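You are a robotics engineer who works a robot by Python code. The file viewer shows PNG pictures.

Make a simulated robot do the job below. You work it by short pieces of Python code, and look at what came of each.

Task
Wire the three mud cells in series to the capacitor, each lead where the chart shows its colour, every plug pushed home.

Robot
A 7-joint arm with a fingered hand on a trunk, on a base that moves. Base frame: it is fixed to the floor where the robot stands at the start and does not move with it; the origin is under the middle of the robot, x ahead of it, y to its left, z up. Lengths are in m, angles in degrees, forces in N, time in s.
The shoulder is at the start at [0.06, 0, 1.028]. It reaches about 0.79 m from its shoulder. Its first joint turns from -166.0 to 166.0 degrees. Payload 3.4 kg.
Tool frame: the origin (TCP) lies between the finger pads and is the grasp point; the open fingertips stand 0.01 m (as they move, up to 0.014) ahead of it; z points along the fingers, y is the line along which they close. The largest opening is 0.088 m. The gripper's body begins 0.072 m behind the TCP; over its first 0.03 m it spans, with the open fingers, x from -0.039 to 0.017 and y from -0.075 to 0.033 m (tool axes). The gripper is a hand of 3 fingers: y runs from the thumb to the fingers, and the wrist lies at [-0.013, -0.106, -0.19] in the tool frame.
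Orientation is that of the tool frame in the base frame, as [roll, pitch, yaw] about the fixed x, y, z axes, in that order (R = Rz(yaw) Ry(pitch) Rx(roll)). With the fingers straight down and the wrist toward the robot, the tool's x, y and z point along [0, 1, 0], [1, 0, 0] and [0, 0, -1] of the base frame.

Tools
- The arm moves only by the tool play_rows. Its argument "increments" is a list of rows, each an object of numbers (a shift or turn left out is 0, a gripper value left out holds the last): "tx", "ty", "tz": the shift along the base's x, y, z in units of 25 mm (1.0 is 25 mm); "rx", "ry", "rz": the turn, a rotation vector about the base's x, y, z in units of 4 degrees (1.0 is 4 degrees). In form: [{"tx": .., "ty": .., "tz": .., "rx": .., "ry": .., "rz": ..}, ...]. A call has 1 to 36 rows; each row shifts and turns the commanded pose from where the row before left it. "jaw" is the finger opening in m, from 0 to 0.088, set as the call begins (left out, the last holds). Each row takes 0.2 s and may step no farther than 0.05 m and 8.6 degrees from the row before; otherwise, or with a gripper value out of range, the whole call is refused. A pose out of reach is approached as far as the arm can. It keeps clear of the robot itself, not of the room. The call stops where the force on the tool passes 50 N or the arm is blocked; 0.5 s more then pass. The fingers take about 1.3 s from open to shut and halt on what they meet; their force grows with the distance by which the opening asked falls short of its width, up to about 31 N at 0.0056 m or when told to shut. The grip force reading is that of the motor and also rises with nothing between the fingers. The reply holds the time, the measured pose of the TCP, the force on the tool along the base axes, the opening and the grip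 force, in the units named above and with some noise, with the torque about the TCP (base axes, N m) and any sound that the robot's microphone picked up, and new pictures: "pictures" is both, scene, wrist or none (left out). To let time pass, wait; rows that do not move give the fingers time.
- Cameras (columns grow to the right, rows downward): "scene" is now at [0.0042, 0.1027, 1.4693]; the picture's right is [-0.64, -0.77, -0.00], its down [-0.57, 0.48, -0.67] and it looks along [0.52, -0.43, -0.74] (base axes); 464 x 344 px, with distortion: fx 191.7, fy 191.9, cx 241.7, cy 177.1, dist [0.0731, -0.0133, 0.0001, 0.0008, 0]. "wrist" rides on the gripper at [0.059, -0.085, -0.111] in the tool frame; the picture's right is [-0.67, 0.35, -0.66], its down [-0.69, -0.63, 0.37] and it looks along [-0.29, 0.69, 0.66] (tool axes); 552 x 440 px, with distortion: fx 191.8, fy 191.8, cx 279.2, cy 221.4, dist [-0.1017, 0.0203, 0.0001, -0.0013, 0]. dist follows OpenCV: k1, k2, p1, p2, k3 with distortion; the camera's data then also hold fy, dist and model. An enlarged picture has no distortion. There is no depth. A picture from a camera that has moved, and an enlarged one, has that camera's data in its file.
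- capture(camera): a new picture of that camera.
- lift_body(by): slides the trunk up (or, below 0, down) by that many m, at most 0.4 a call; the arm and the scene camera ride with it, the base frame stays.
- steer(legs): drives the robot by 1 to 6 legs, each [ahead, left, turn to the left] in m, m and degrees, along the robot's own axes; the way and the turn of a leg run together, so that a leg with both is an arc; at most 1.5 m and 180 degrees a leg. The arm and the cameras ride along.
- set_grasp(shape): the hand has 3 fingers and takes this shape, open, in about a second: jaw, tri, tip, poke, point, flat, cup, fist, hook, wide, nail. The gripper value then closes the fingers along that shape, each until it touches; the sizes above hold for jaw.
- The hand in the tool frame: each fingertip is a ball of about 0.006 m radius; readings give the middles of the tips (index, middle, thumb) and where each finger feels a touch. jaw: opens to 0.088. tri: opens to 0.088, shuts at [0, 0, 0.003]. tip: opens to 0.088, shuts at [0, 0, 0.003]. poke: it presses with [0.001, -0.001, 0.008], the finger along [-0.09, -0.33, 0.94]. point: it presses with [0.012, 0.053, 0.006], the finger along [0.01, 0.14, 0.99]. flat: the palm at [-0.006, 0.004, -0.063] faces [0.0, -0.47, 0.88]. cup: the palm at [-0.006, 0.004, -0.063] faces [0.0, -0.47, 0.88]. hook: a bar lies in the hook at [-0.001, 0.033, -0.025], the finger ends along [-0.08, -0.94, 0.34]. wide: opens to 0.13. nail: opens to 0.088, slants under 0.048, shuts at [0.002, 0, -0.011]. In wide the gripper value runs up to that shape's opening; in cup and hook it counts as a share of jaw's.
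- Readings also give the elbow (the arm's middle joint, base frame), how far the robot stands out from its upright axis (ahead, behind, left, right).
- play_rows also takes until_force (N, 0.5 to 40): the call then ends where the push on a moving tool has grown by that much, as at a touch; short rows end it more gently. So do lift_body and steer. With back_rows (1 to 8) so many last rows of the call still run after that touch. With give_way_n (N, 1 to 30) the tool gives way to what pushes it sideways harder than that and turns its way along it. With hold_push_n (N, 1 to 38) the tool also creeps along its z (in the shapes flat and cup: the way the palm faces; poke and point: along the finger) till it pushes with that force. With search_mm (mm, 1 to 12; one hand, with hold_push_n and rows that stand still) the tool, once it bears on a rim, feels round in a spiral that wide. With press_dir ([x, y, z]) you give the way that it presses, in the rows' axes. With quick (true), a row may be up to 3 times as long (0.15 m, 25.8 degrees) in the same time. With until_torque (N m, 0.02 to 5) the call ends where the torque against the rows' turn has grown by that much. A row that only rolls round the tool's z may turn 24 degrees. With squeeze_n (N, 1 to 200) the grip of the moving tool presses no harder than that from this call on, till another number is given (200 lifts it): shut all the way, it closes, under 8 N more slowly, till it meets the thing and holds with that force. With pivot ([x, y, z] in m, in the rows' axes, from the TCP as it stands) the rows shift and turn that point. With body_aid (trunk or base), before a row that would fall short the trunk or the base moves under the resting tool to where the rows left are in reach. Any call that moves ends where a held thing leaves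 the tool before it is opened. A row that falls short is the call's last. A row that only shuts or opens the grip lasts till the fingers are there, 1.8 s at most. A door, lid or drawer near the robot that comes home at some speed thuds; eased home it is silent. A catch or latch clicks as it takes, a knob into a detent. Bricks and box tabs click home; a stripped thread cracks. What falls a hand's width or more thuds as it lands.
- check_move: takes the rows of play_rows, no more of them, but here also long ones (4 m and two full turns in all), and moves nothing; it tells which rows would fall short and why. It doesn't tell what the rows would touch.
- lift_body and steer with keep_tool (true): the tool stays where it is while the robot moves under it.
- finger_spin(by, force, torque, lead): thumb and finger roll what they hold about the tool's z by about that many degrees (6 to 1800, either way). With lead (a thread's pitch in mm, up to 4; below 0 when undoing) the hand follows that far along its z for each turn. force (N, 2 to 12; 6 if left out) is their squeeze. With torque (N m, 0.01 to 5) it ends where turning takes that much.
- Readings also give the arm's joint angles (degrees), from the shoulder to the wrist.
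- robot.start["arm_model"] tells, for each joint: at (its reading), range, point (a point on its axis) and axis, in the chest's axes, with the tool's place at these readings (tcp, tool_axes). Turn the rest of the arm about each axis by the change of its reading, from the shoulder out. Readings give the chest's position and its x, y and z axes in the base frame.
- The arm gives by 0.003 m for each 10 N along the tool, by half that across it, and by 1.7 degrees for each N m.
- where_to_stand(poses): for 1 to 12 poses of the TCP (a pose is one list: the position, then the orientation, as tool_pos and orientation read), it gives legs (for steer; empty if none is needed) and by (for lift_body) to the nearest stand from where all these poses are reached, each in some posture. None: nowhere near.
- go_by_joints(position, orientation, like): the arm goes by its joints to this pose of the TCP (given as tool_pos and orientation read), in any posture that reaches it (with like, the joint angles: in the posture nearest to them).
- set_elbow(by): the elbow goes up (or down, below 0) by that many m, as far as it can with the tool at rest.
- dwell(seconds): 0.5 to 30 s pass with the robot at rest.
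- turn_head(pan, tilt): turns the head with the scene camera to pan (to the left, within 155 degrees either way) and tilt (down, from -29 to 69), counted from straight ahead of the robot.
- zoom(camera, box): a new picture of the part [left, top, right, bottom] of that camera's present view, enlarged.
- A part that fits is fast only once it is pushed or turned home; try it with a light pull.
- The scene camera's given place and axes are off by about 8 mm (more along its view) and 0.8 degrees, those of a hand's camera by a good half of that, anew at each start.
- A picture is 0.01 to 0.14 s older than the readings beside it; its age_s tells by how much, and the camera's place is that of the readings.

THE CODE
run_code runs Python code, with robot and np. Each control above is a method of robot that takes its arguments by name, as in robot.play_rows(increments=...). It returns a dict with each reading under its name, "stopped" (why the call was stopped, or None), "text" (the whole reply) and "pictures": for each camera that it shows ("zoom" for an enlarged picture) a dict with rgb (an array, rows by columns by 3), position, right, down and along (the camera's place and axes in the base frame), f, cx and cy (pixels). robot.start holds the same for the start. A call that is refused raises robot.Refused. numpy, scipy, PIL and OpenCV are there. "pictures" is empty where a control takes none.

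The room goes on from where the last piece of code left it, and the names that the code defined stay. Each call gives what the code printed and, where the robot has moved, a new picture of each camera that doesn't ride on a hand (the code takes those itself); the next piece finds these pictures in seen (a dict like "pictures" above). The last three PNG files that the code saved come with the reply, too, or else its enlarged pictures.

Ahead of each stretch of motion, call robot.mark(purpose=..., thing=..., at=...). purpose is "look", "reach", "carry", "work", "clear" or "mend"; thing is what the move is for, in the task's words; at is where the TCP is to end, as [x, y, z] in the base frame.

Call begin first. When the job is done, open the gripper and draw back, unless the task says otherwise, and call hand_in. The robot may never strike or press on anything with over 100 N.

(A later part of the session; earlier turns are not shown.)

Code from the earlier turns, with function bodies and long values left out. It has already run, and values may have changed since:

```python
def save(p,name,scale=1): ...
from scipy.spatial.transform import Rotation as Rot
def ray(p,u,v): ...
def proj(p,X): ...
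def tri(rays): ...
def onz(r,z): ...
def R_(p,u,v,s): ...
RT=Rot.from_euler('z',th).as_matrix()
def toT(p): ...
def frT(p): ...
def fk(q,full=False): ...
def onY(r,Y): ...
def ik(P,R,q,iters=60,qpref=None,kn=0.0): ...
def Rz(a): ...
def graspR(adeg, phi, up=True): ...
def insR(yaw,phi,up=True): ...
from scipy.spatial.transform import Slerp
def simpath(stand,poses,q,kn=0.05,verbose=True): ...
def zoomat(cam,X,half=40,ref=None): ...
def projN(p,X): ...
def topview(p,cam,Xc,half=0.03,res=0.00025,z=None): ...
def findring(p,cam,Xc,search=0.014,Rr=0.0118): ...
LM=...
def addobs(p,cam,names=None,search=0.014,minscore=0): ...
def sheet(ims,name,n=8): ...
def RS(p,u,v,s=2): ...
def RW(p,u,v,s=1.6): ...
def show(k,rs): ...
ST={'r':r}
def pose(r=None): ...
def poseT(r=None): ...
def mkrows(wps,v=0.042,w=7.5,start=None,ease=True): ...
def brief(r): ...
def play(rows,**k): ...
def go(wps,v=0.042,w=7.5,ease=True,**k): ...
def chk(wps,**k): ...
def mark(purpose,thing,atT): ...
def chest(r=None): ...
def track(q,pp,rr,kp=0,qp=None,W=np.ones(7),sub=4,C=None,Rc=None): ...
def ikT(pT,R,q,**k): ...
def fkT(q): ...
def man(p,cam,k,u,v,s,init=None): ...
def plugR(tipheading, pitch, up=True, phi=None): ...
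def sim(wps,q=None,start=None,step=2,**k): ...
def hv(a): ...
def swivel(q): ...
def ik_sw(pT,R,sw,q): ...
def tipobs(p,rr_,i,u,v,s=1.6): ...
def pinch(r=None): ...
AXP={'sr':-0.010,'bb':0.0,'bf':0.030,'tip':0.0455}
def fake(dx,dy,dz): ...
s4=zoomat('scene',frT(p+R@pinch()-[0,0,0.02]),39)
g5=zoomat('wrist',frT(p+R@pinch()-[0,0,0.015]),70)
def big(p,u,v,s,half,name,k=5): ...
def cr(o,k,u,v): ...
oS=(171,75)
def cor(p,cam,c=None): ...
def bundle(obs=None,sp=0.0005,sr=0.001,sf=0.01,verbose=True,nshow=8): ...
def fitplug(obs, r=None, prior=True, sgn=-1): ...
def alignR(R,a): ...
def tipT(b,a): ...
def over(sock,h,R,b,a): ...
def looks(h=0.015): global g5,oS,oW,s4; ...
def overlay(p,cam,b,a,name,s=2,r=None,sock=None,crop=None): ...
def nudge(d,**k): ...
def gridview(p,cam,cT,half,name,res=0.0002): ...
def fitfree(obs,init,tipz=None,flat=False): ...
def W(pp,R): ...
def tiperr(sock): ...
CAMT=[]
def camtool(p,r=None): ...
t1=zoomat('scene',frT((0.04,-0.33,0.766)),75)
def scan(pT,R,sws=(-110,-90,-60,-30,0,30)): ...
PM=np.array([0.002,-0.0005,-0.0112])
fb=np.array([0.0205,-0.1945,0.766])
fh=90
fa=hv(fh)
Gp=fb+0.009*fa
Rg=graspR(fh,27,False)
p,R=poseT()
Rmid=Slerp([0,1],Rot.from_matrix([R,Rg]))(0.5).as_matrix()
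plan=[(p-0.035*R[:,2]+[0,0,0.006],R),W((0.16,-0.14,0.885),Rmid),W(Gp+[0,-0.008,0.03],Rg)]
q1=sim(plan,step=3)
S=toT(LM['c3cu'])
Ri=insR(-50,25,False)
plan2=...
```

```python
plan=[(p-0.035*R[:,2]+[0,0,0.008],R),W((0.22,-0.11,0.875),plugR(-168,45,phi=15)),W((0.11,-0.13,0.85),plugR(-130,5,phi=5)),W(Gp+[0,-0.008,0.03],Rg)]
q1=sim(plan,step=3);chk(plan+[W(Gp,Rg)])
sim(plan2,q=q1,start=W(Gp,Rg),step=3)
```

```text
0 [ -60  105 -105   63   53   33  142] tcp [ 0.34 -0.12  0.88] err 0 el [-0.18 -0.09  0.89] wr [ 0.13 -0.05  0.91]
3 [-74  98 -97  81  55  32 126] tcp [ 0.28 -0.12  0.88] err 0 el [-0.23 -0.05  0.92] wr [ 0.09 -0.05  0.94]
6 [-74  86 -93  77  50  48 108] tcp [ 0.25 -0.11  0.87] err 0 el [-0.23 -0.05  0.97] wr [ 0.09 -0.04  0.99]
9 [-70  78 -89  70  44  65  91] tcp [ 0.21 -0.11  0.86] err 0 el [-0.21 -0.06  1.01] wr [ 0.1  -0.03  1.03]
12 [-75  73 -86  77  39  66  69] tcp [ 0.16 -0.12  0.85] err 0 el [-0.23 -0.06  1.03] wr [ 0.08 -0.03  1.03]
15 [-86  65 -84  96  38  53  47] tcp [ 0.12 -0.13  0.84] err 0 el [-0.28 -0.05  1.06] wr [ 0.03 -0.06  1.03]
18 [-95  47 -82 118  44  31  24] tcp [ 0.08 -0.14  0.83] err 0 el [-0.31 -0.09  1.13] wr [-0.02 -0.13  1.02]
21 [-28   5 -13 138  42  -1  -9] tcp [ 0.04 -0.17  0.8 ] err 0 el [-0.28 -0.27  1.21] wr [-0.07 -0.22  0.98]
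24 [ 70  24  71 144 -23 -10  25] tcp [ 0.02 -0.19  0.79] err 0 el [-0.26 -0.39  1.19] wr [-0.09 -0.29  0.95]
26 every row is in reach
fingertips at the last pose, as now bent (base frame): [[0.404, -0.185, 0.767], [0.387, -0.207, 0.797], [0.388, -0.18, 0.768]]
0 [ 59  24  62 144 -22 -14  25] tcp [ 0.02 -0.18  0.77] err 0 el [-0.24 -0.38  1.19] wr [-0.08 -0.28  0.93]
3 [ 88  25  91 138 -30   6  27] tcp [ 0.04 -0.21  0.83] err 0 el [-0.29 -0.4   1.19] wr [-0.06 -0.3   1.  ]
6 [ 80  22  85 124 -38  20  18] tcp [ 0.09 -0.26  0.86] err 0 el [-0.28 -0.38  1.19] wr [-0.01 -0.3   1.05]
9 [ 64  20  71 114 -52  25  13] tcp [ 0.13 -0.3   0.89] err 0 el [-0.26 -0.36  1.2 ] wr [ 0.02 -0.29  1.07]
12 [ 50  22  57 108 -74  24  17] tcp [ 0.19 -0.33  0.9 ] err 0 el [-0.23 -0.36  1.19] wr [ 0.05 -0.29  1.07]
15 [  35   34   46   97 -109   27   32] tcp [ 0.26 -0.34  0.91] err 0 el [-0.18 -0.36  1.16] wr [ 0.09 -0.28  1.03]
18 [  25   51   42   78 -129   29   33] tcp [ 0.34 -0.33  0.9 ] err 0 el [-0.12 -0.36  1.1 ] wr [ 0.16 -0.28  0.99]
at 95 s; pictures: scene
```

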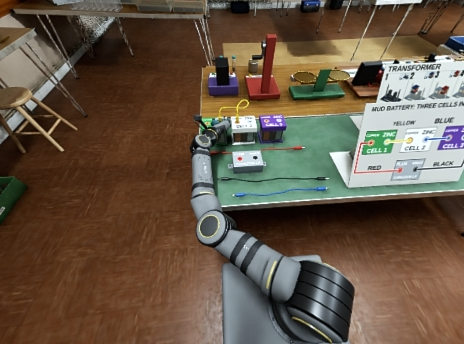

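```python
def chk_long(wps):
    p0,r0=poseT();rows=[]
    for p1,r1 in wps:
        dp=RT@(np.array(p1)-p0)/0.025;dr=RT@Rot.from_matrix(r1@r0.T).as_rotvec(degrees=True)/4
        rows.append(dict(zip(('tx','ty','tz','rx','ry','rz'),map(float,np.r_[dp,dr]))));p0,r0=np.array(p1),r1
    print(len(rows),robot.check_move(increments=rows)['text'].split('\nfingertips')[0])
planA=[(p-0.035*R[:,2]+[0,0,0.006],R),W((0.16,-0.14,0.885),Rmid),W(Gp+[0,-0.008,0.03],Rg)]
planB=plan
ins1=[W(S+[0,0,0.02],Ri)]
S2=toT(LM['c2zn']);TL=np.array([0.183,-0.398,0.768])
tailD=[W(S+[-0.025,0.025,0.035],Ri),W((0.22,-0.36,0.88),graspR(170,-20,False)),W(TL,graspR(-156,20,False)),W((0.22,-0.35,0.9),graspR(-160,-20,False)),W(S2+[0,0,0.02],insR(15,25,False))]
tailU=[W(S+[-0.025,0.025,0.035],Ri),W((0.22,-0.33,0.88),graspR(-90,0)),W(TL,graspR(-156,20)),W((0.22,-0.35,0.9),graspR(-160,-20)),W(S2+[0,0,0.02],insR(5,20))]
for n,a in(('A',planA),('B',planB)):
    for m,t in(('D',tailD),('U',tailU)):
        print(n,m,end=' ');chk_long(a+[W(Gp,Rg)]+plan2+ins1+t)
```

```text
A D 14 would fall short: row 12, 13 (row 12: the arm is stretched; short by 0.079 m and 32.0 degrees; another posture of the arm reaches the last pose; with body_aid the robot looks for a place from which the rows are in reach)
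A U 14 every row is in reach
B D 15 would fall short: row 13, 14 (row 13: the arm is stretched; short by 0.077 m and 32.0 degrees; another posture of the arm reaches the last pose; with body_aid the robot looks for a place from which the rows are in reach)
B U 15 every row is in reach
at 95 s; pictures: scene
```

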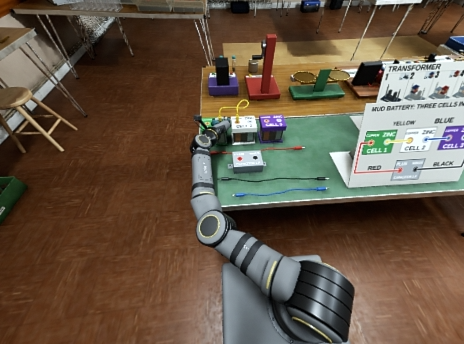

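```python
mark('clear','yellow plug in cell 1 zinc',p-0.035*R[:,2])
r=play([{}],jaw=0.024)
mark('reach','blue lead, left plug',Gp-Rg@PM)
p,R=poseT()
planA=[(p-0.035*R[:,2]+[0,0,0.006],R),W((0.16,-0.14,0.885),Rmid),W(Gp+[0,-0.004,0.025],Rg)]
rows,_,_=mkrows(planA);c=robot.check_move(increments=rows);print(c['text'])
if c['text'].startswith('every'):
    r=play(rows)
    g1=zoomat('wrist',frT(Gp+0.008*fa),50);save(g1,'a.png',2)
    t2=zoomat('scene',frT((0.30,-0.2,0.86)),50);save(t2,'b.png',2)
    for k in AXP:print(k,projN(cor(g1,'wrist'),frT(fb+fa*AXP[k]))*2)
```

```text
t 96.4 stop None TCP_T [ 0.3505 -0.122   0.8721] F_T [-0.9 -0.   0.7] tq [-0.01, 0.02, 0.0] w 0.0244 gf 0.1
 q [-55.4, 105.8, -107.8, 55.1, 51.0, 35.2, 146.5] elbowT [-0.161 -0.102  0.893] chest z 0.9539 tips [[0.0024, 0.0179, -0.01], [-0.0064, -0.0026, -0.0396], [0.0013, -0.0193, -0.0115]]
 > mean force: [-0.25, -0.84, -0.93]
 > joints allow a turn about the tool's z of: [360.0, -30.0]
every row is in reach
fingertips at the last pose, as now bent (base frame): [[0.413, -0.193, 0.791], [0.386, -0.205, 0.813], [0.378, -0.181, 0.791]]
t 101.2 stop None TCP_T [ 0.0203 -0.1848  0.7821] F_T [-0.8  0.  -0.7] tq [-0.01, 0.01, 0.02] w 0.0249 gf 0.1
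 q [-54.5, 15.2, -52.9, 143.6, -61.7, -33.1, 85.3] elbowT [-0.256 -0.237  1.199] chest z 0.9538 tips [[0.0023, 0.0179, -0.0106], [-0.0068, -0.0037, -0.0395], [0.0013, -0.0193, -0.0115]]
 > joints allow a turn about the tool's z of: [20.0, -320.0]
sr [851.6139 555.0361]
bb [742.5872 499.4171]
bf [419.1503 334.4186]
tip [254.1495 250.245 ]
at 101 s; pictures: scene, a.png, b.png
```

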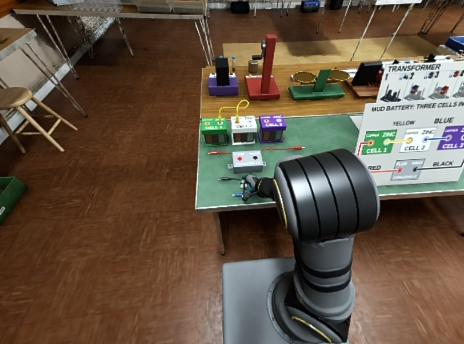

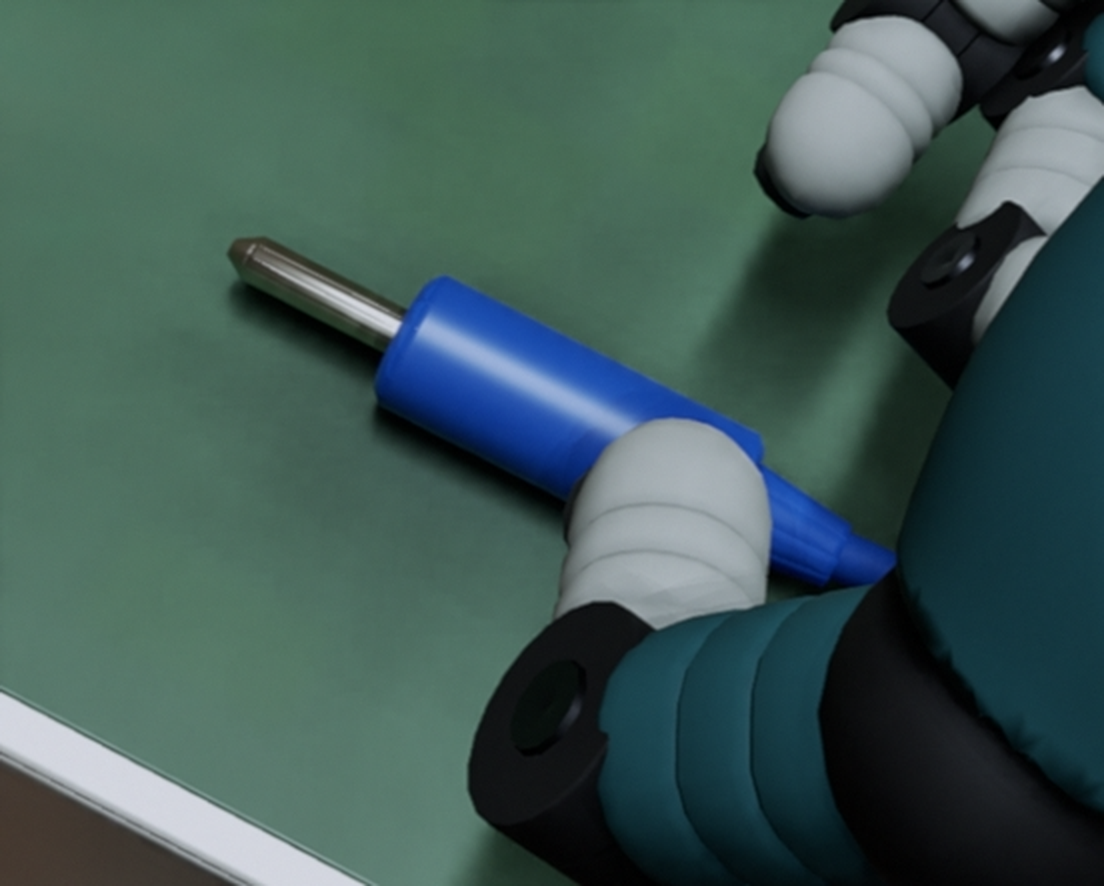

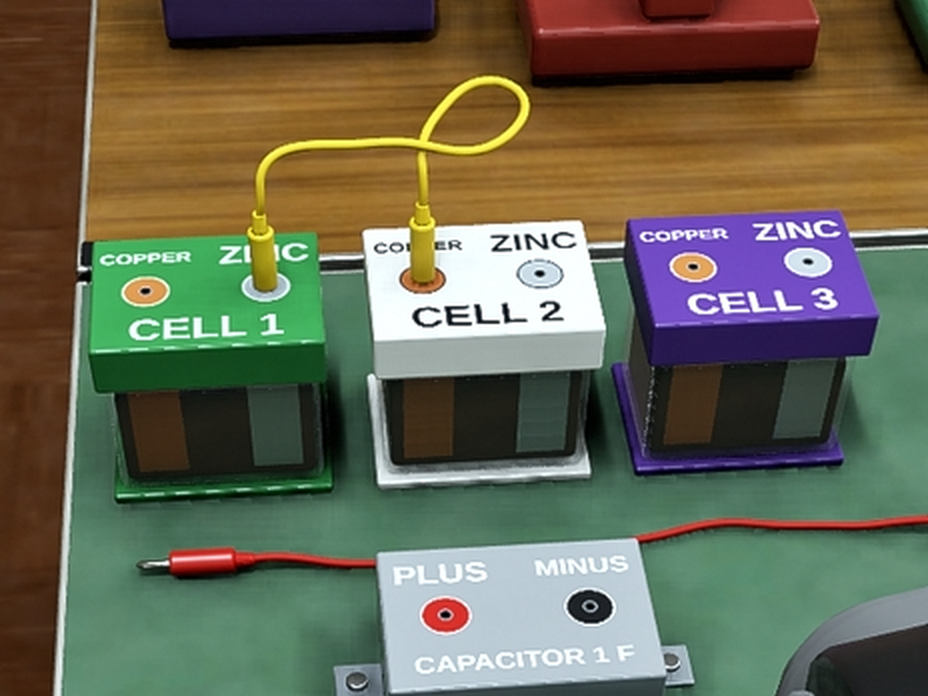

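```python
AXP['tip']=0.046
obW=[(g1,'wrist',k,*uv,2) for k,uv in {'sr':(838,556),'tip':(233,251),'bf':(408,338)}.items()]+[(g1,'wrist','edge',*uv,2) for uv in[(455,280),(750,428),(385,408),(555,496)]]
fb,fa,fh,fp=fitfree(obW,(0.02,-0.195,0.766,90),flat=True)
def pick(fb,fa,fh,phi,up,back=0.009):
    global Gp,Rg,r,g1
    Gp=fb+back*fa;Rg=graspR(fh,phi,up)
    p,R=poseT()
    r=go([(Gp+[0,0,0.007]-Rg@PM,Rg)],v=0.012,ease=False)
    r=go([(Gp+[0,0,-0.004]-Rg@PM,Rg)],v=0.002,ease=False,until_force=3)
    p,R=poseT();print('pinch-G',p+R@pinch()-Gp)
    g1=zoomat('wrist',frT(Gp),50);save(g1,'a.png',2)
pick(fb,fa,fh,27,False)
```

```text
back [ 0.0199 -0.1936  0.7659] heading 90.2 pitch 0.0 tip [ 0.0197 -0.1476  0.7659] cost 0.8
t 102.2 stop None TCP_T [ 0.0208 -0.1801  0.7612] F_T [-0.6  0.3 -0.4] tq [0.02, -0.02, 0.01] w 0.0249 gf 0.1
 q [-53.2, 22.3, -50.4, 143.2, -54.8, -38.6, 81.5] elbowT [-0.24  -0.213  1.187] chest z 0.9538 tips [[0.0023, 0.0179, -0.0106], [-0.0068, -0.0037, -0.0395], [0.0013, -0.0193, -0.0115]]
 > joints allow a turn about the tool's z of: [30.0, -320.0]
t 103.8 stop stopped in row 6: the force on the tool changed by as much as was asked; the commanded pose now lies on the row's line, as far along as the tool got TCP_T [ 0.0184 -0.1815  0.7559] F_T [-0.1 -0.   0.8] tq [0.0, -0.02, 0.01] w 0.0243 gf 0.0
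 q [-52.6, 23.7, -49.8, 143.3, -53.5, -39.9, 80.6] elbowT [-0.238 -0.21   1.183] chest z 0.9537 tips [[0.0023, 0.0179, -0.0106], [-0.0088, -0.002, -0.0397], [0.0024, -0.0174, -0.0122]]
 > touch: [-, [-0.0107, 0.0009, -0.0209], [-0.0017, -0.0211, -0.0046]]
 > joints allow a turn about the tool's z of: [30.0, -320.0]
 > stopped in row 6: the force on the tool changed by as much as was asked; the commanded pose now lies on the row's line, as far along as the tool got
pinch-G [-0.0012  0.      0.0012]
at 104 s; pictures: scene, a.png
```

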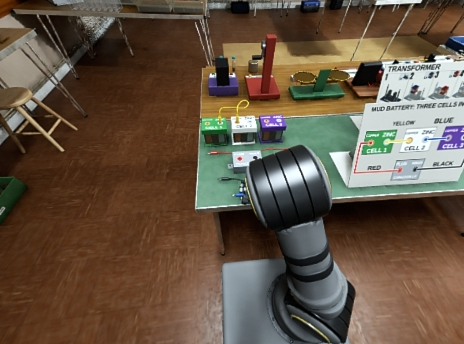

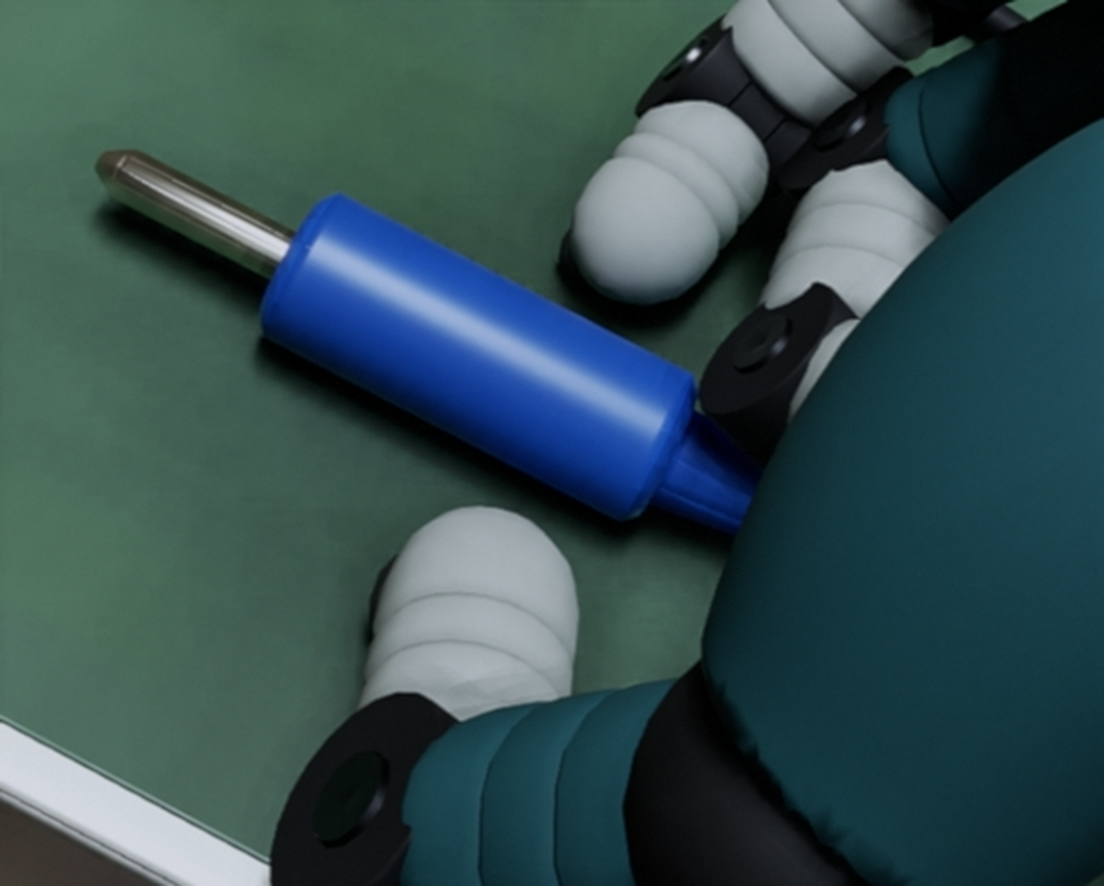

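```python
r=play([{}],jaw=0.0,squeeze_n=8,hold_push_n=3)
g1=zoomat('wrist',frT(Gp),50);save(g1,'a.png',2)
pm=pinch();S=toT(LM['c3cu']);Ri=insR(-50,25,False)
plan2=[W(Gp+[0.002,-0.004,0.035],Rg),W((0.09,-0.26,0.875),graspR(105,0,False)),W((0.22,-0.33,0.91),graspR(122,-45,False)),W(S+[0,0,0.047],Ri)]
sim(plan2,step=3,v=0.035);chk(plan2,v=0.035)
```

```text
t 106.2 stop None TCP_T [ 0.0198 -0.1817  0.7552] F_T [-0.5  0.5  1.8] tq [-0.03, -0.01, -0.02] w 0.0068 gf 5.7
 q [-52.5, 23.9, -49.7, 143.3, -53.1, -40.1, 80.3] elbowT [-0.236 -0.209  1.183] chest z 0.9538 tips [[0.003, 0.0065, -0.0094], [-0.0078, -0.0031, -0.0458], [0.0014, -0.0135, -0.0119]]
 > touch: [[0.0012, 0.0057, -0.0088], -, [0.0019, -0.0085, -0.011]]
 > joints allow a turn about the tool's z of: [30.0, -320.0]
0 [-53  20 -51 144 -56 -37  82] tcp [ 0.02 -0.18  0.77] err 0 el [-0.25 -0.22  1.19] wr [-0.08 -0.28  0.93]
3 [-54   5 -55 136 -98 -23 108] tcp [ 0.05 -0.21  0.83] err 0 el [-0.28 -0.27  1.21] wr [-0.05 -0.3   1.  ]
6 [ -57   10  -62  121 -133  -25  124] tcp [ 0.1  -0.26  0.87] err 0 el [-0.27 -0.26  1.21] wr [-0.   -0.3   1.06]
9 [ -55   18  -61  112 -139  -21  116] tcp [ 0.15 -0.3   0.89] err 0 el [-0.25 -0.23  1.2 ] wr [ 0.03 -0.29  1.07]
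12 [ -43   23  -50  106 -137  -10  101] tcp [ 0.2  -0.33  0.9 ] err 0 el [-0.22 -0.23  1.18] wr [ 0.06 -0.29  1.06]
15 [ -23   32  -27   94 -139    4   91] tcp [ 0.28 -0.34  0.9 ] err 0 el [-0.18 -0.24  1.16] wr [ 0.1  -0.28  1.03]
18 [ -16   45  -20   77 -146   10   89] tcp [ 0.35 -0.33  0.9 ] err 0 el [-0.13 -0.25  1.11] wr [ 0.16 -0.27  0.99]
19 every row is in reach
fingertips at the last pose, as now bent (base frame): [[0.647, -0.432, 0.902], [0.629, -0.407, 0.926], [0.628, -0.436, 0.904]]
at 106 s; pictures: scene, a.png
```

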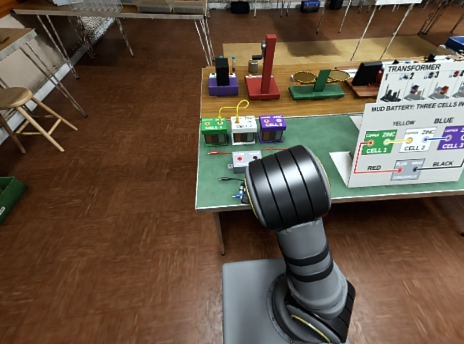

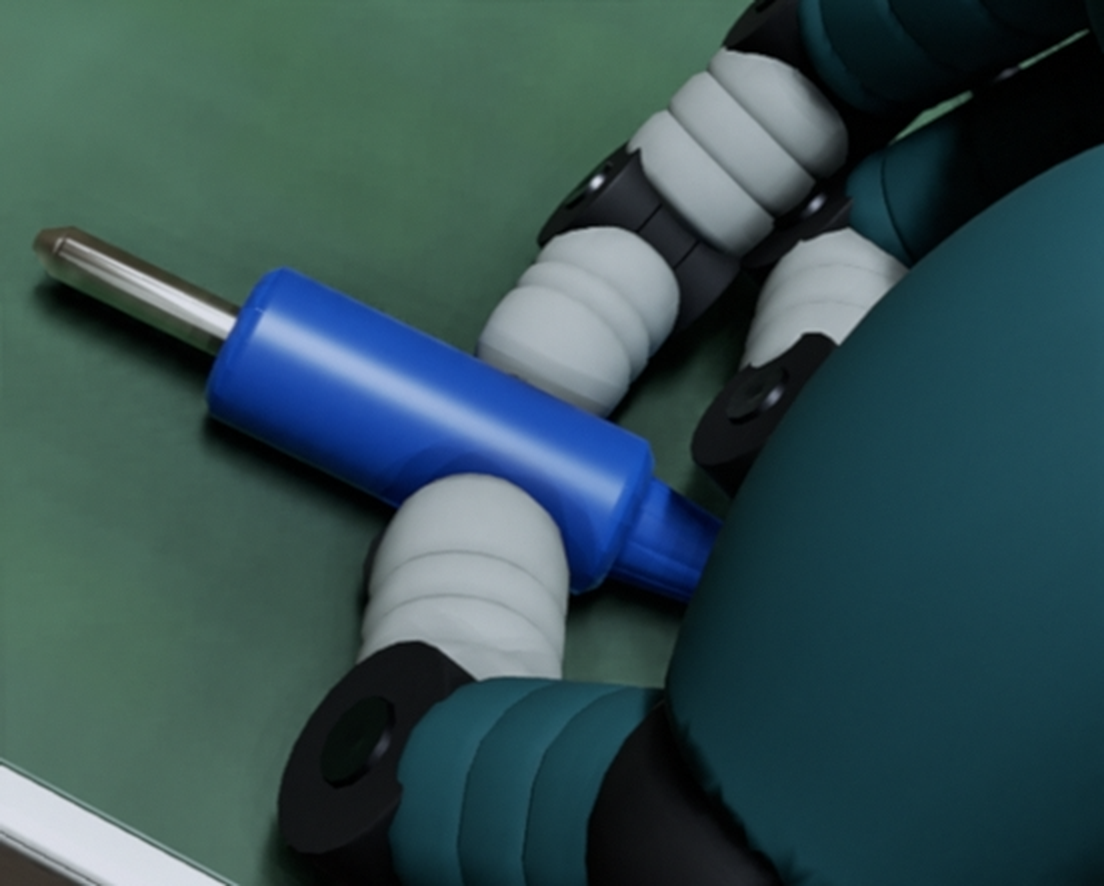

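```python
Ri=insR(-40,25,False)
plan2=[W(Gp+[0.002,-0.004,0.035],Rg),W((0.09,-0.27,0.87),graspR(108,0,False)),W((0.22,-0.34,0.905),graspR(128,-45,False)),W(S+[0,0,0.047],Ri)]
rows,_,_=mkrows(plan2,v=0.033);c=robot.check_move(increments=rows);print(c['text'])
def looksD():
    global g5,s4,oS
    p,R=poseT();X=frT(p+R@pinch()-[0,0,0.02])
    g5=zoomat('wrist',X,55);s4=zoomat('scene',X,39);save(g5,'a.png',2);camtool(g5)
    u,v=projN(cor(s4,'scene'),X);big(s4,u,v,1,65,'b.png',7);oS=(int(u)-65,int(v)-65)
if c['text'].startswith('every'):
    mark('carry','blue lead, first plug to cell 3 copper',S+[0.008,-0.007,0.017])
    r=play(rows,jaw=0.0,squeeze_n=200)
    looksD();t2=zoomat('scene',frT((0.2,-0.36,0.8)),70);save(t2,'c.png',2)
```

```text
every row is in reach
fingertips at the last pose, as now bent (base frame): [[0.647, -0.43, 0.902], [0.625, -0.409, 0.927], [0.628, -0.438, 0.904]]
t 111.5 stop None TCP_T [ 0.3474 -0.3299  0.9001] F_T [ 0.7 -0.7 -0.3] tq [0.04, 0.0, -0.01] w 0.0058 gf 13.8
 q [-26.9, 51.1, -43.9, 78.6, -42.3, -20.7, -3.4] elbowT [-0.128 -0.214  1.1  ] chest z 0.9541 tips [[0.0033, 0.0069, -0.0115], [-0.0068, -0.0022, -0.0503], [0.003, -0.0115, -0.0132]]
 > touch: [[0.0033, 0.0045, -0.0103], -, [0.0028, -0.0079, -0.0121]]
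 > joints allow a turn about the tool's z of: [120.0, 0.0]
b.png origin 151 92 k 7
at 112 s; pictures: scene, a.png, b.png, c.png
```

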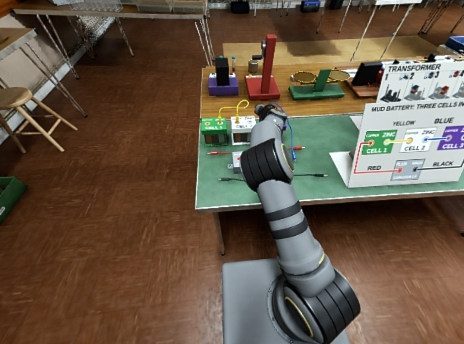

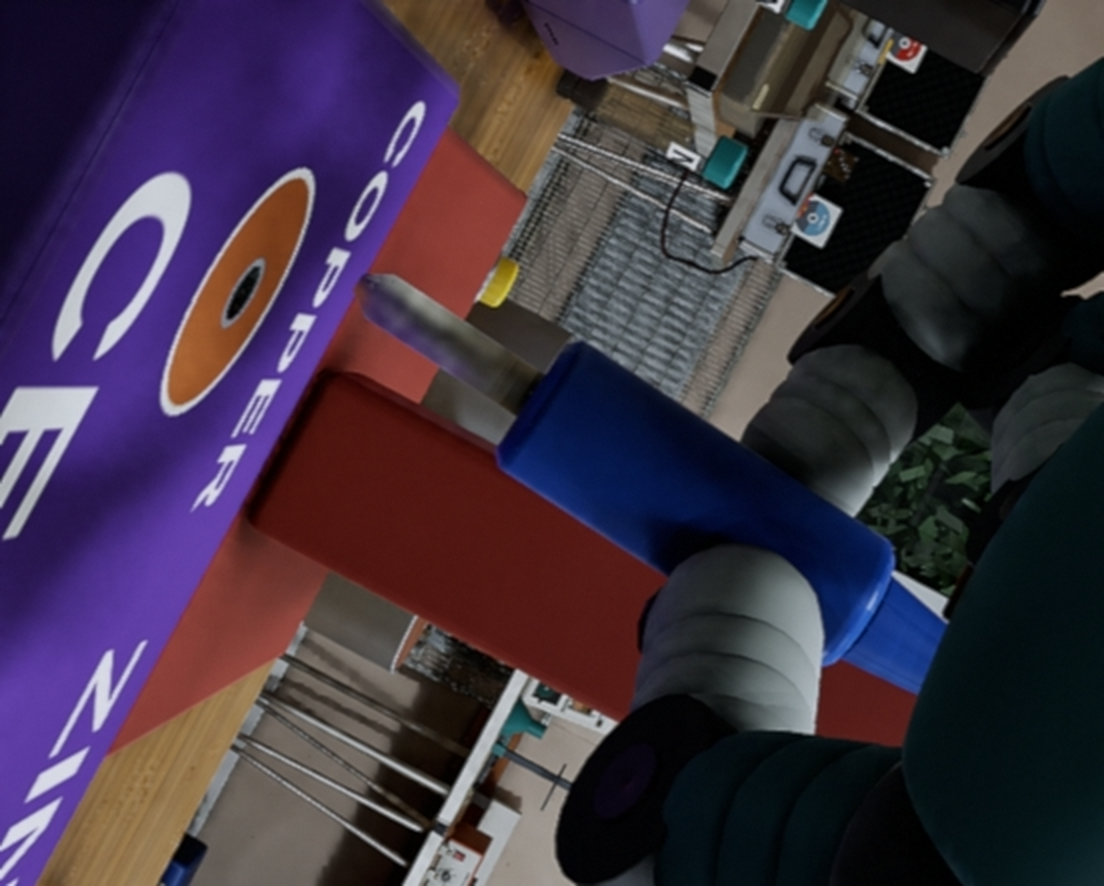

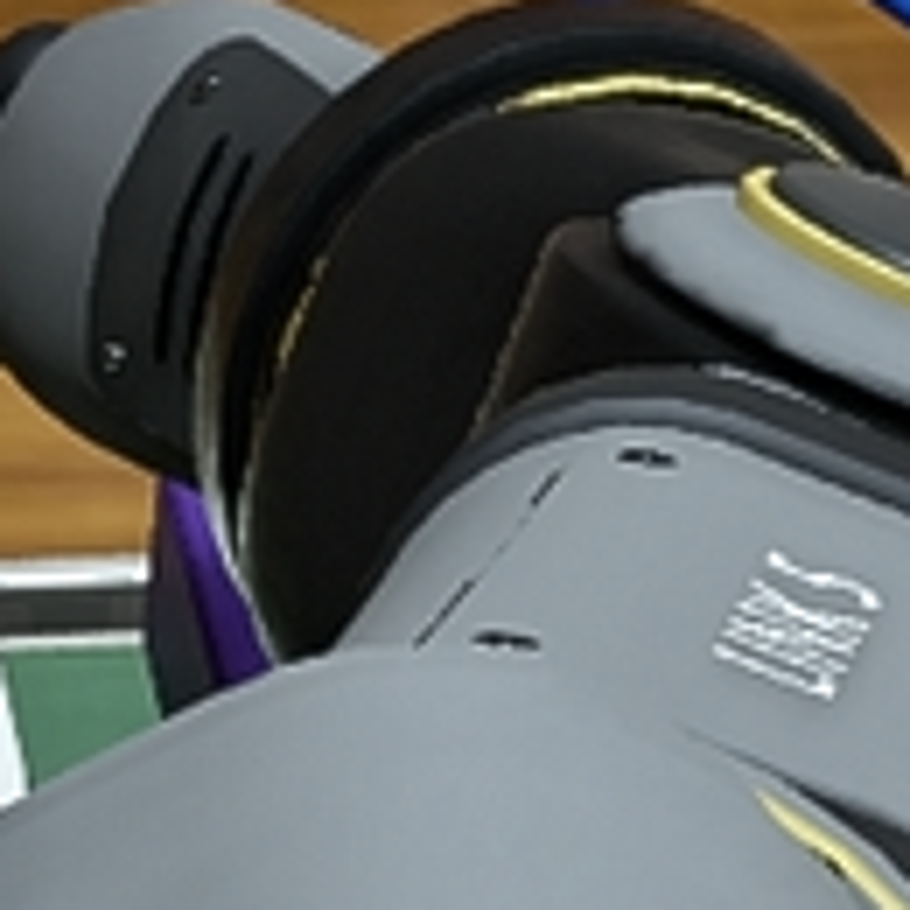

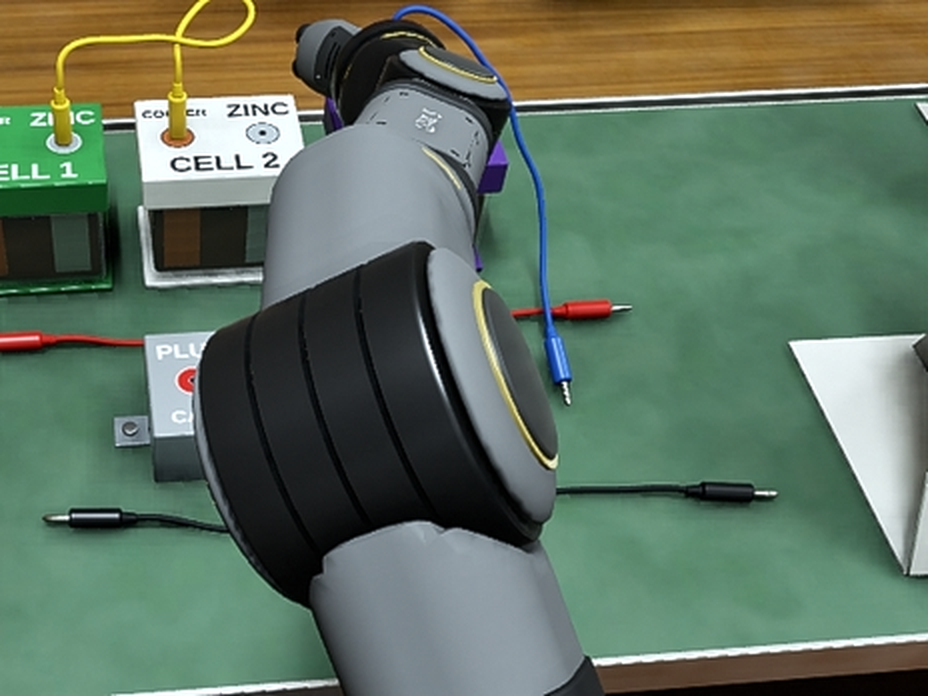

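```python
ob=[(g5,'wrist',k,*uv,2) for k,uv in {'tip':(364,288),'bf':(540,402),'bb':(862,607)}.items()]+[(g5,'wrist','edge',*uv,2) for uv in[(600,353),(740,443),(880,537),(510,473),(660,571)]]
b_,a_=fitplug(ob,sgn=1);overlay(g5,'wrist',b_,a_,'a.png',sock='c3cu');print(S,CAMT[-1][0])
q=cor(g5,'wrist');print('ring pred',projN(q,LM['c3cu'])*2,'seen on plane',toT(onz(RW(g5,243,292,2),S[2])),'cam',toT(q['position']))
```

```text
back [-0.0047 -0.0028 -0.013 ] axis [0.9526 0.0143 0.304 ] phi 17.7 side 0.8 pinch from back 0.0077 off [ 0.0005  0.0004 -0.0017] cost 7.8 | axis_T [-0.088   0.098  -0.9913] tip_T [ 0.3341 -0.3213  0.8643]
[ 0.3371 -0.3264  0.8561] [ 0.0597 -0.0847 -0.11  ]
ring pred [251.6262 300.4347] seen on plane [ 0.3333 -0.3258  0.8561] cam [ 0.1875 -0.3139  0.8937]
at 112 s; pictures: a.png
```

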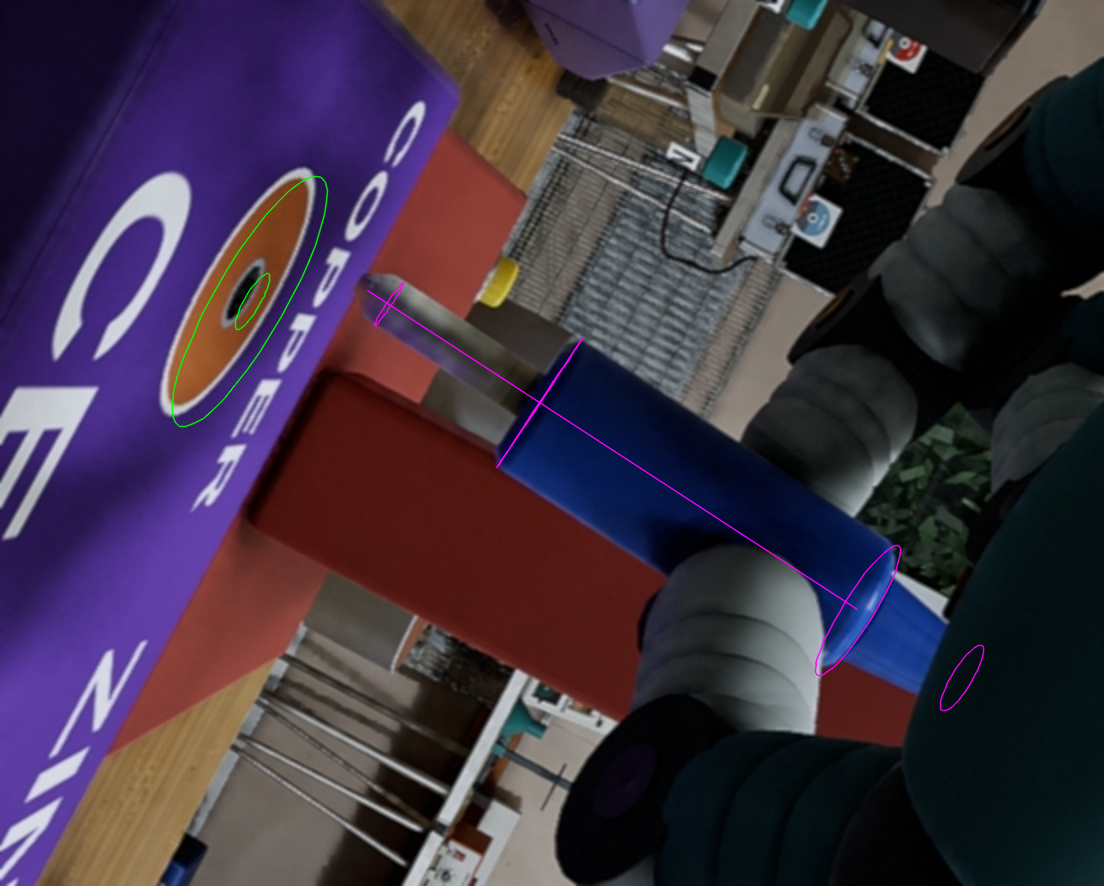

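```python
p,R=poseT();Ri=alignR(R,a_)
mark('work','blue plug into cell 3 copper',over('c3cu',-0.016,Ri,b_,a_))
r=go([(over('c3cu',0.003,Ri,b_,a_),Ri)],v=0.004,w=2.5,ease=False)
tiperr('c3cu');looksD();overlay(g5,'wrist',b_,a_,'b.png',sock='c3cu')
```

```text
t 113.0 stop None TCP_T [ 0.3463 -0.3329  0.8966] F_T [-0.3  0.5  0.8] tq [0.02, -0.03, 0.01] w 0.0058 gf 14.0
 q [-34.7, 57.9, -54.8, 82.3, -23.4, -26.7, -16.0] elbowT [-0.127 -0.18   1.076] chest z 0.9541 tips [[0.0033, 0.0069, -0.0115], [-0.0068, -0.0022, -0.0503], [0.003, -0.0115, -0.0132]]
 > touch: [[0.0032, 0.0036, -0.0111], -, [0.0033, -0.0077, -0.0117]]
 > joints allow a turn about the tool's z of: [120.0, -10.0]
tip-socket [-0.0008 -0.0017  0.003 ]
b.png origin 151 92 k 7
at 113 s; pictures: scene, a.png, b.png
```

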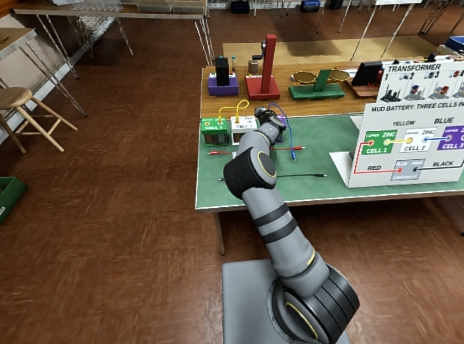

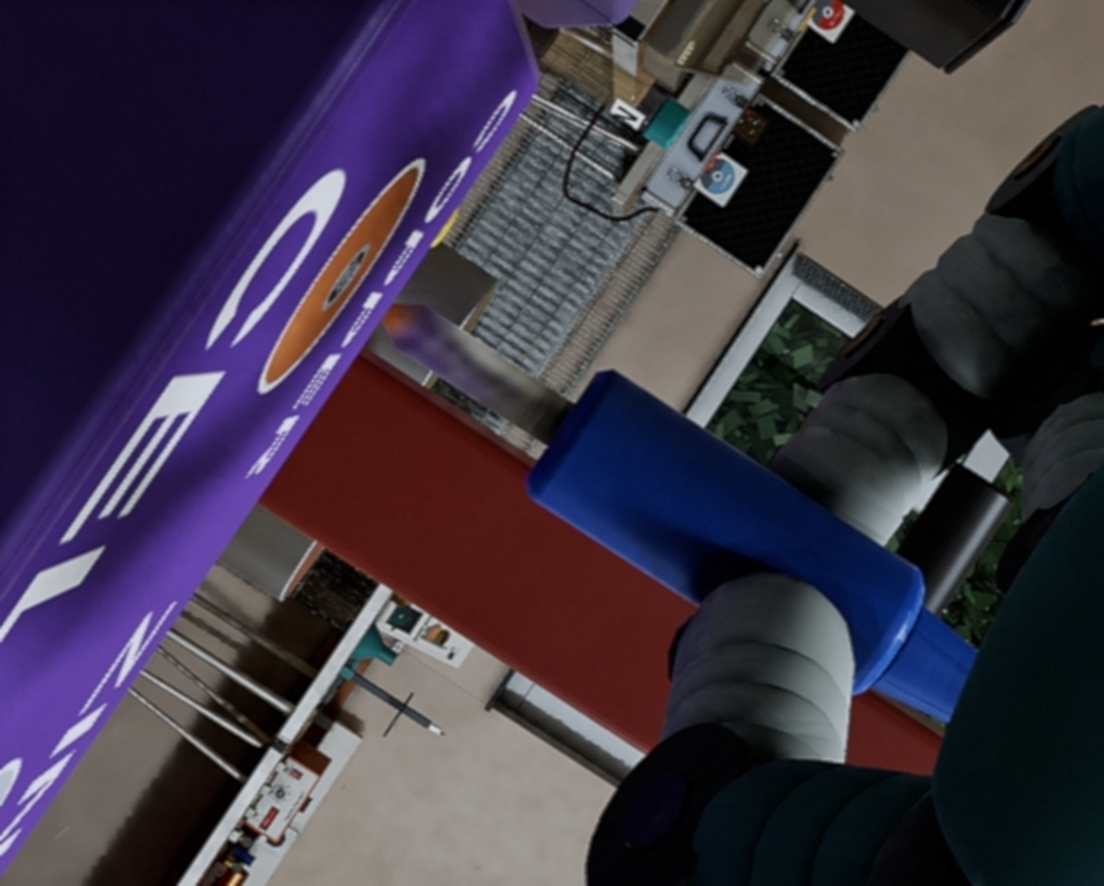

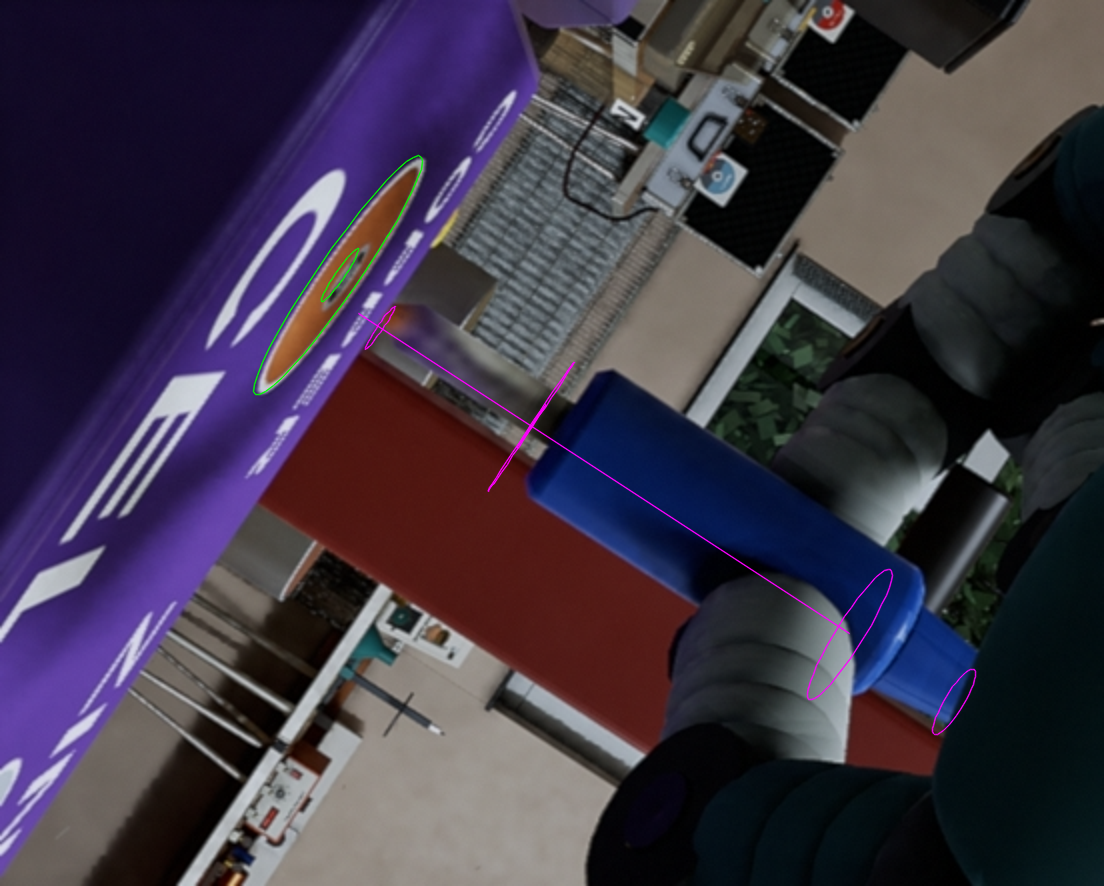

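```python
print([c for c,_ in CAMT]);print([Rot.from_matrix(m@CAMT[0][1].T).as_rotvec(degrees=True) for _,m in CAMT])
CT=np.array([0.059,-0.0848,-0.111]);MT=Rot.from_matrix([m for _,m in CAMT]).mean().as_matrix()
def refine(pic=None):
    pic=pic or robot.capture(camera='wrist')['pictures']['wrist']
    M=np.c_[pic['right'],pic['down'],pic['along']];U,_,Vt=np.linalg.svd(M);R=U@Vt@MT.T
    r_=ST['r'];r_.setdefault('raw_pos',r_['tool_pos']);r_['tool_pos']=list(np.array(pic['position'])-R@CT);r_['orientation']=list(Rot.from_matrix(R).as_euler('xyz',degrees=True))
def play(rows,**k):
    r=robot.play_rows(increments=rows,**k);ST['r']=r;refine();brief(r);return r
refine(g5)
ob=[(g5,'wrist',k,*uv,2) for k,uv in {'tip':(389,316),'bf':(569,431),'bb':(890,636)}.items()]+[(g5,'wrist','edge',*uv,2) for uv in[(628,380),(770,470),(910,565),(540,502),(690,600)]]
b_,a_=fitplug(ob,sgn=1);tiperr('c3cu');p,R=poseT();print('pinch-S',p+R@pinch()-S)
```

```text
[array([ 0.0584, -0.0843, -0.1121]), array([ 0.0588, -0.0841, -0.1112]), array([ 0.0597, -0.0847, -0.11  ]), array([ 0.0572, -0.0839, -0.1118])]
[array([ 0., -0., -0.]), array([-0.1533, -0.1988,  0.1896]), array([-0.0068, -0.0807,  0.1171]), array([-0.0007, -0.0415,  0.0773])]
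back [-0.0052 -0.0028 -0.014 ] axis [ 0.959  -0.005   0.2833] phi 16.5 side -0.3 pinch from back 0.0085 off [ 0.0002  0.0005 -0.0007] cost 7.2 | axis_T [-0.0275 -0.0039 -0.9996] tip_T [ 0.3348 -0.3268  0.8617]
tip-socket [-0.0023 -0.0003  0.0056]
pinch-S [-0.0015  0.0007  0.0431]
at 113 s; pictures: none, as the robot has not moved
```

```python
r=play([nudge([0.001,0.0002,-0.0015])]*2+[nudge([0,0,-0.0018])]*6,until_force=3.5)
tiperr('c3cu');looksD()
```

```text
t 115.4 stop stopped in row 8: the force on the tool changed by as much as was asked; the commanded pose now lies on the row's line, as far along as the tool got TCP_T [ 0.3472 -0.3318  0.8846] F_T [1.1 0.9 1.5] tq [0.03, -0.06, 0.02] w 0.0055 gf 24.6
 q [-34.6, 59.8, -54.9, 82.0, -21.0, -27.4, -16.9] elbowT [-0.127 -0.181  1.07 ] chest z 0.9541 tips [[0.0033, 0.0069, -0.0115], [-0.0079, -0.0014, -0.0483], [0.0019, -0.011, -0.0131]]
 > touch: [[0.0031, 0.004, -0.0106], -, [0.0028, -0.0073, -0.0122]]
 > joints allow a turn about the tool's z of: [120.0, -10.0]
 > stopped in row 8: the force on the tool changed by as much as was asked; the commanded pose now lies on the row's line, as far along as the tool got
tip-socket [-0.0017  0.0001 -0.0083]
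b.png origin 151 92 k 7
at 115 s; pictures: scene, a.png, b.png
```

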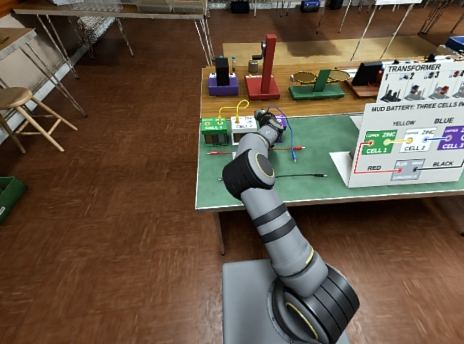

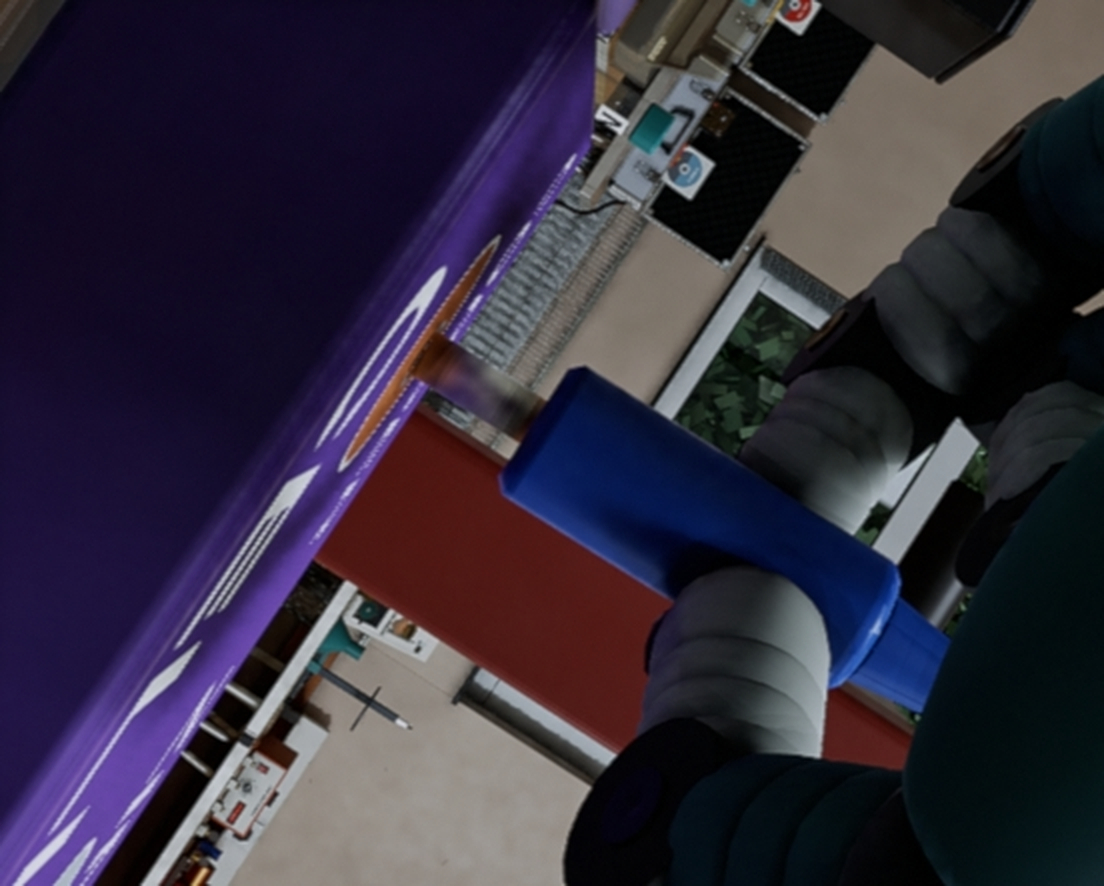

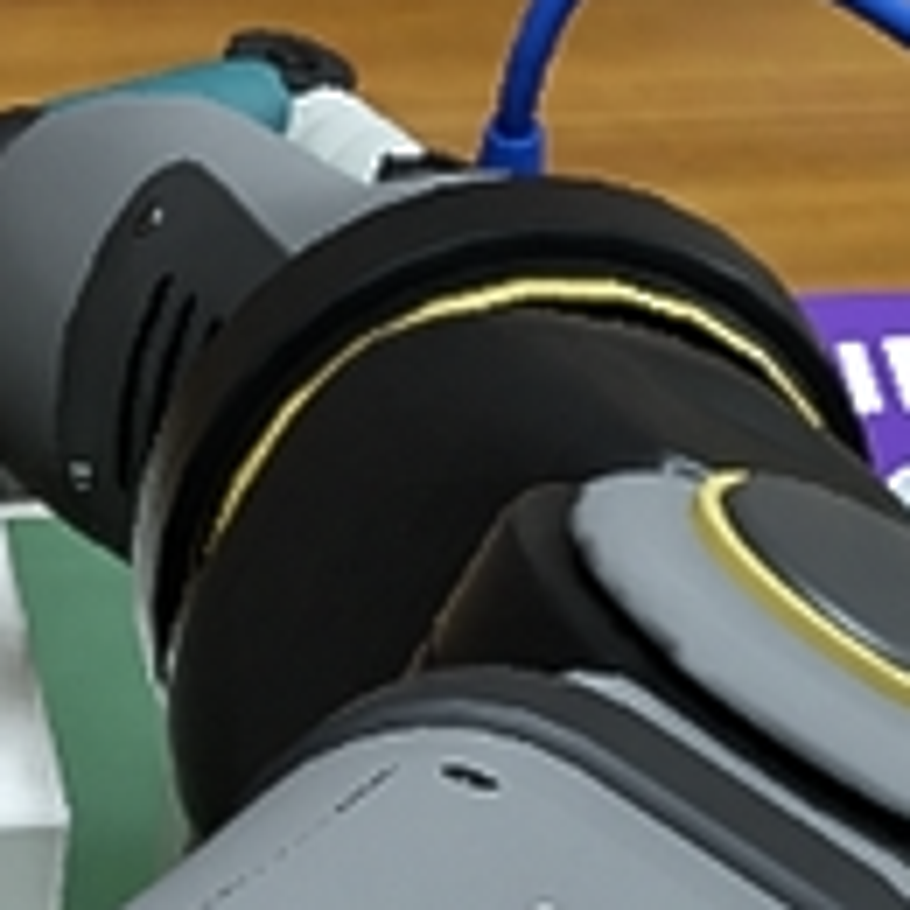

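```python
def refine(pic=None):
    pic=pic or robot.capture(camera='wrist')['pictures']['wrist']
    M=np.c_[pic['right'],pic['down'],pic['along']];U,_,Vt=np.linalg.svd(M);R=U@Vt@MT.T
    r_=ST['r'];r_.setdefault('raw_pos',r_['tool_pos']);r_['tool_pos']=list((np.array(pic['position'])-R@CT+np.array(r_['raw_pos']))/2)
def home(sock,n):
    global r
    r=play([nudge([0,0,-0.002])]*n+[{},{}],until_force=19);tiperr(sock)
    if 'snap' in r['text']:
        fz=r['wrist_force'][2];d=(fz+3.5)*0.00055
        r=play([nudge([0,0,d/4])]*4+[{},{}]);tiperr(sock)
home('c3cu',8);looksD()
```

```text
t 117.5 stop None TCP_T [ 0.3478 -0.3318  0.8756] F_T [ 0.6 -0.7  9.1] tq [0.12, 0.01, -0.01] w 0.005 gf 31.6
 q [-34.6, 61.8, -55.0, 81.7, -18.5, -28.1, -17.7] elbowT [-0.12  -0.18   1.059] chest z 0.9541 tips [[0.0033, 0.0069, -0.0115], [-0.0079, -0.0014, -0.0483], [0.0013, -0.01, -0.0131]]
 > mean force: [0.11, -0.45, 9.42]
 > touch: [[0.0033, 0.0041, -0.0113], -, [0.0014, -0.0067, -0.012]]
 > joints allow a turn about the tool's z of: [120.0, -10.0]
 > heard: snap
tip-socket [-0.0011  0.0001 -0.0173]
t 119.0 stop None TCP_T [ 0.3478 -0.3315  0.8769] F_T [ 0.5 -0.3 -1.2] tq [-0.03, 0.01, 0.0] w 0.0052 gf 14.2
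 q [-34.7, 61.2, -54.9, 82.0, -19.2, -27.9, -17.7] elbowT [-0.12  -0.179  1.062] chest z 0.9542 tips [[0.0041, 0.0073, -0.0104], [-0.0074, -0.0021, -0.0502], [0.0021, -0.011, -0.0123]]
 > mean force: [0.28, 0.06, -0.2]
 > touch: [[0.0041, 0.0039, -0.0104], -, [0.0025, -0.0086, -0.0117]]
 > joints allow a turn about the tool's z of: [120.0, -10.0]
tip-socket [-0.0012  0.0003 -0.016 ]
b.png origin 151 93 k 7
at 119 s; pictures: scene, a.png, b.png
```

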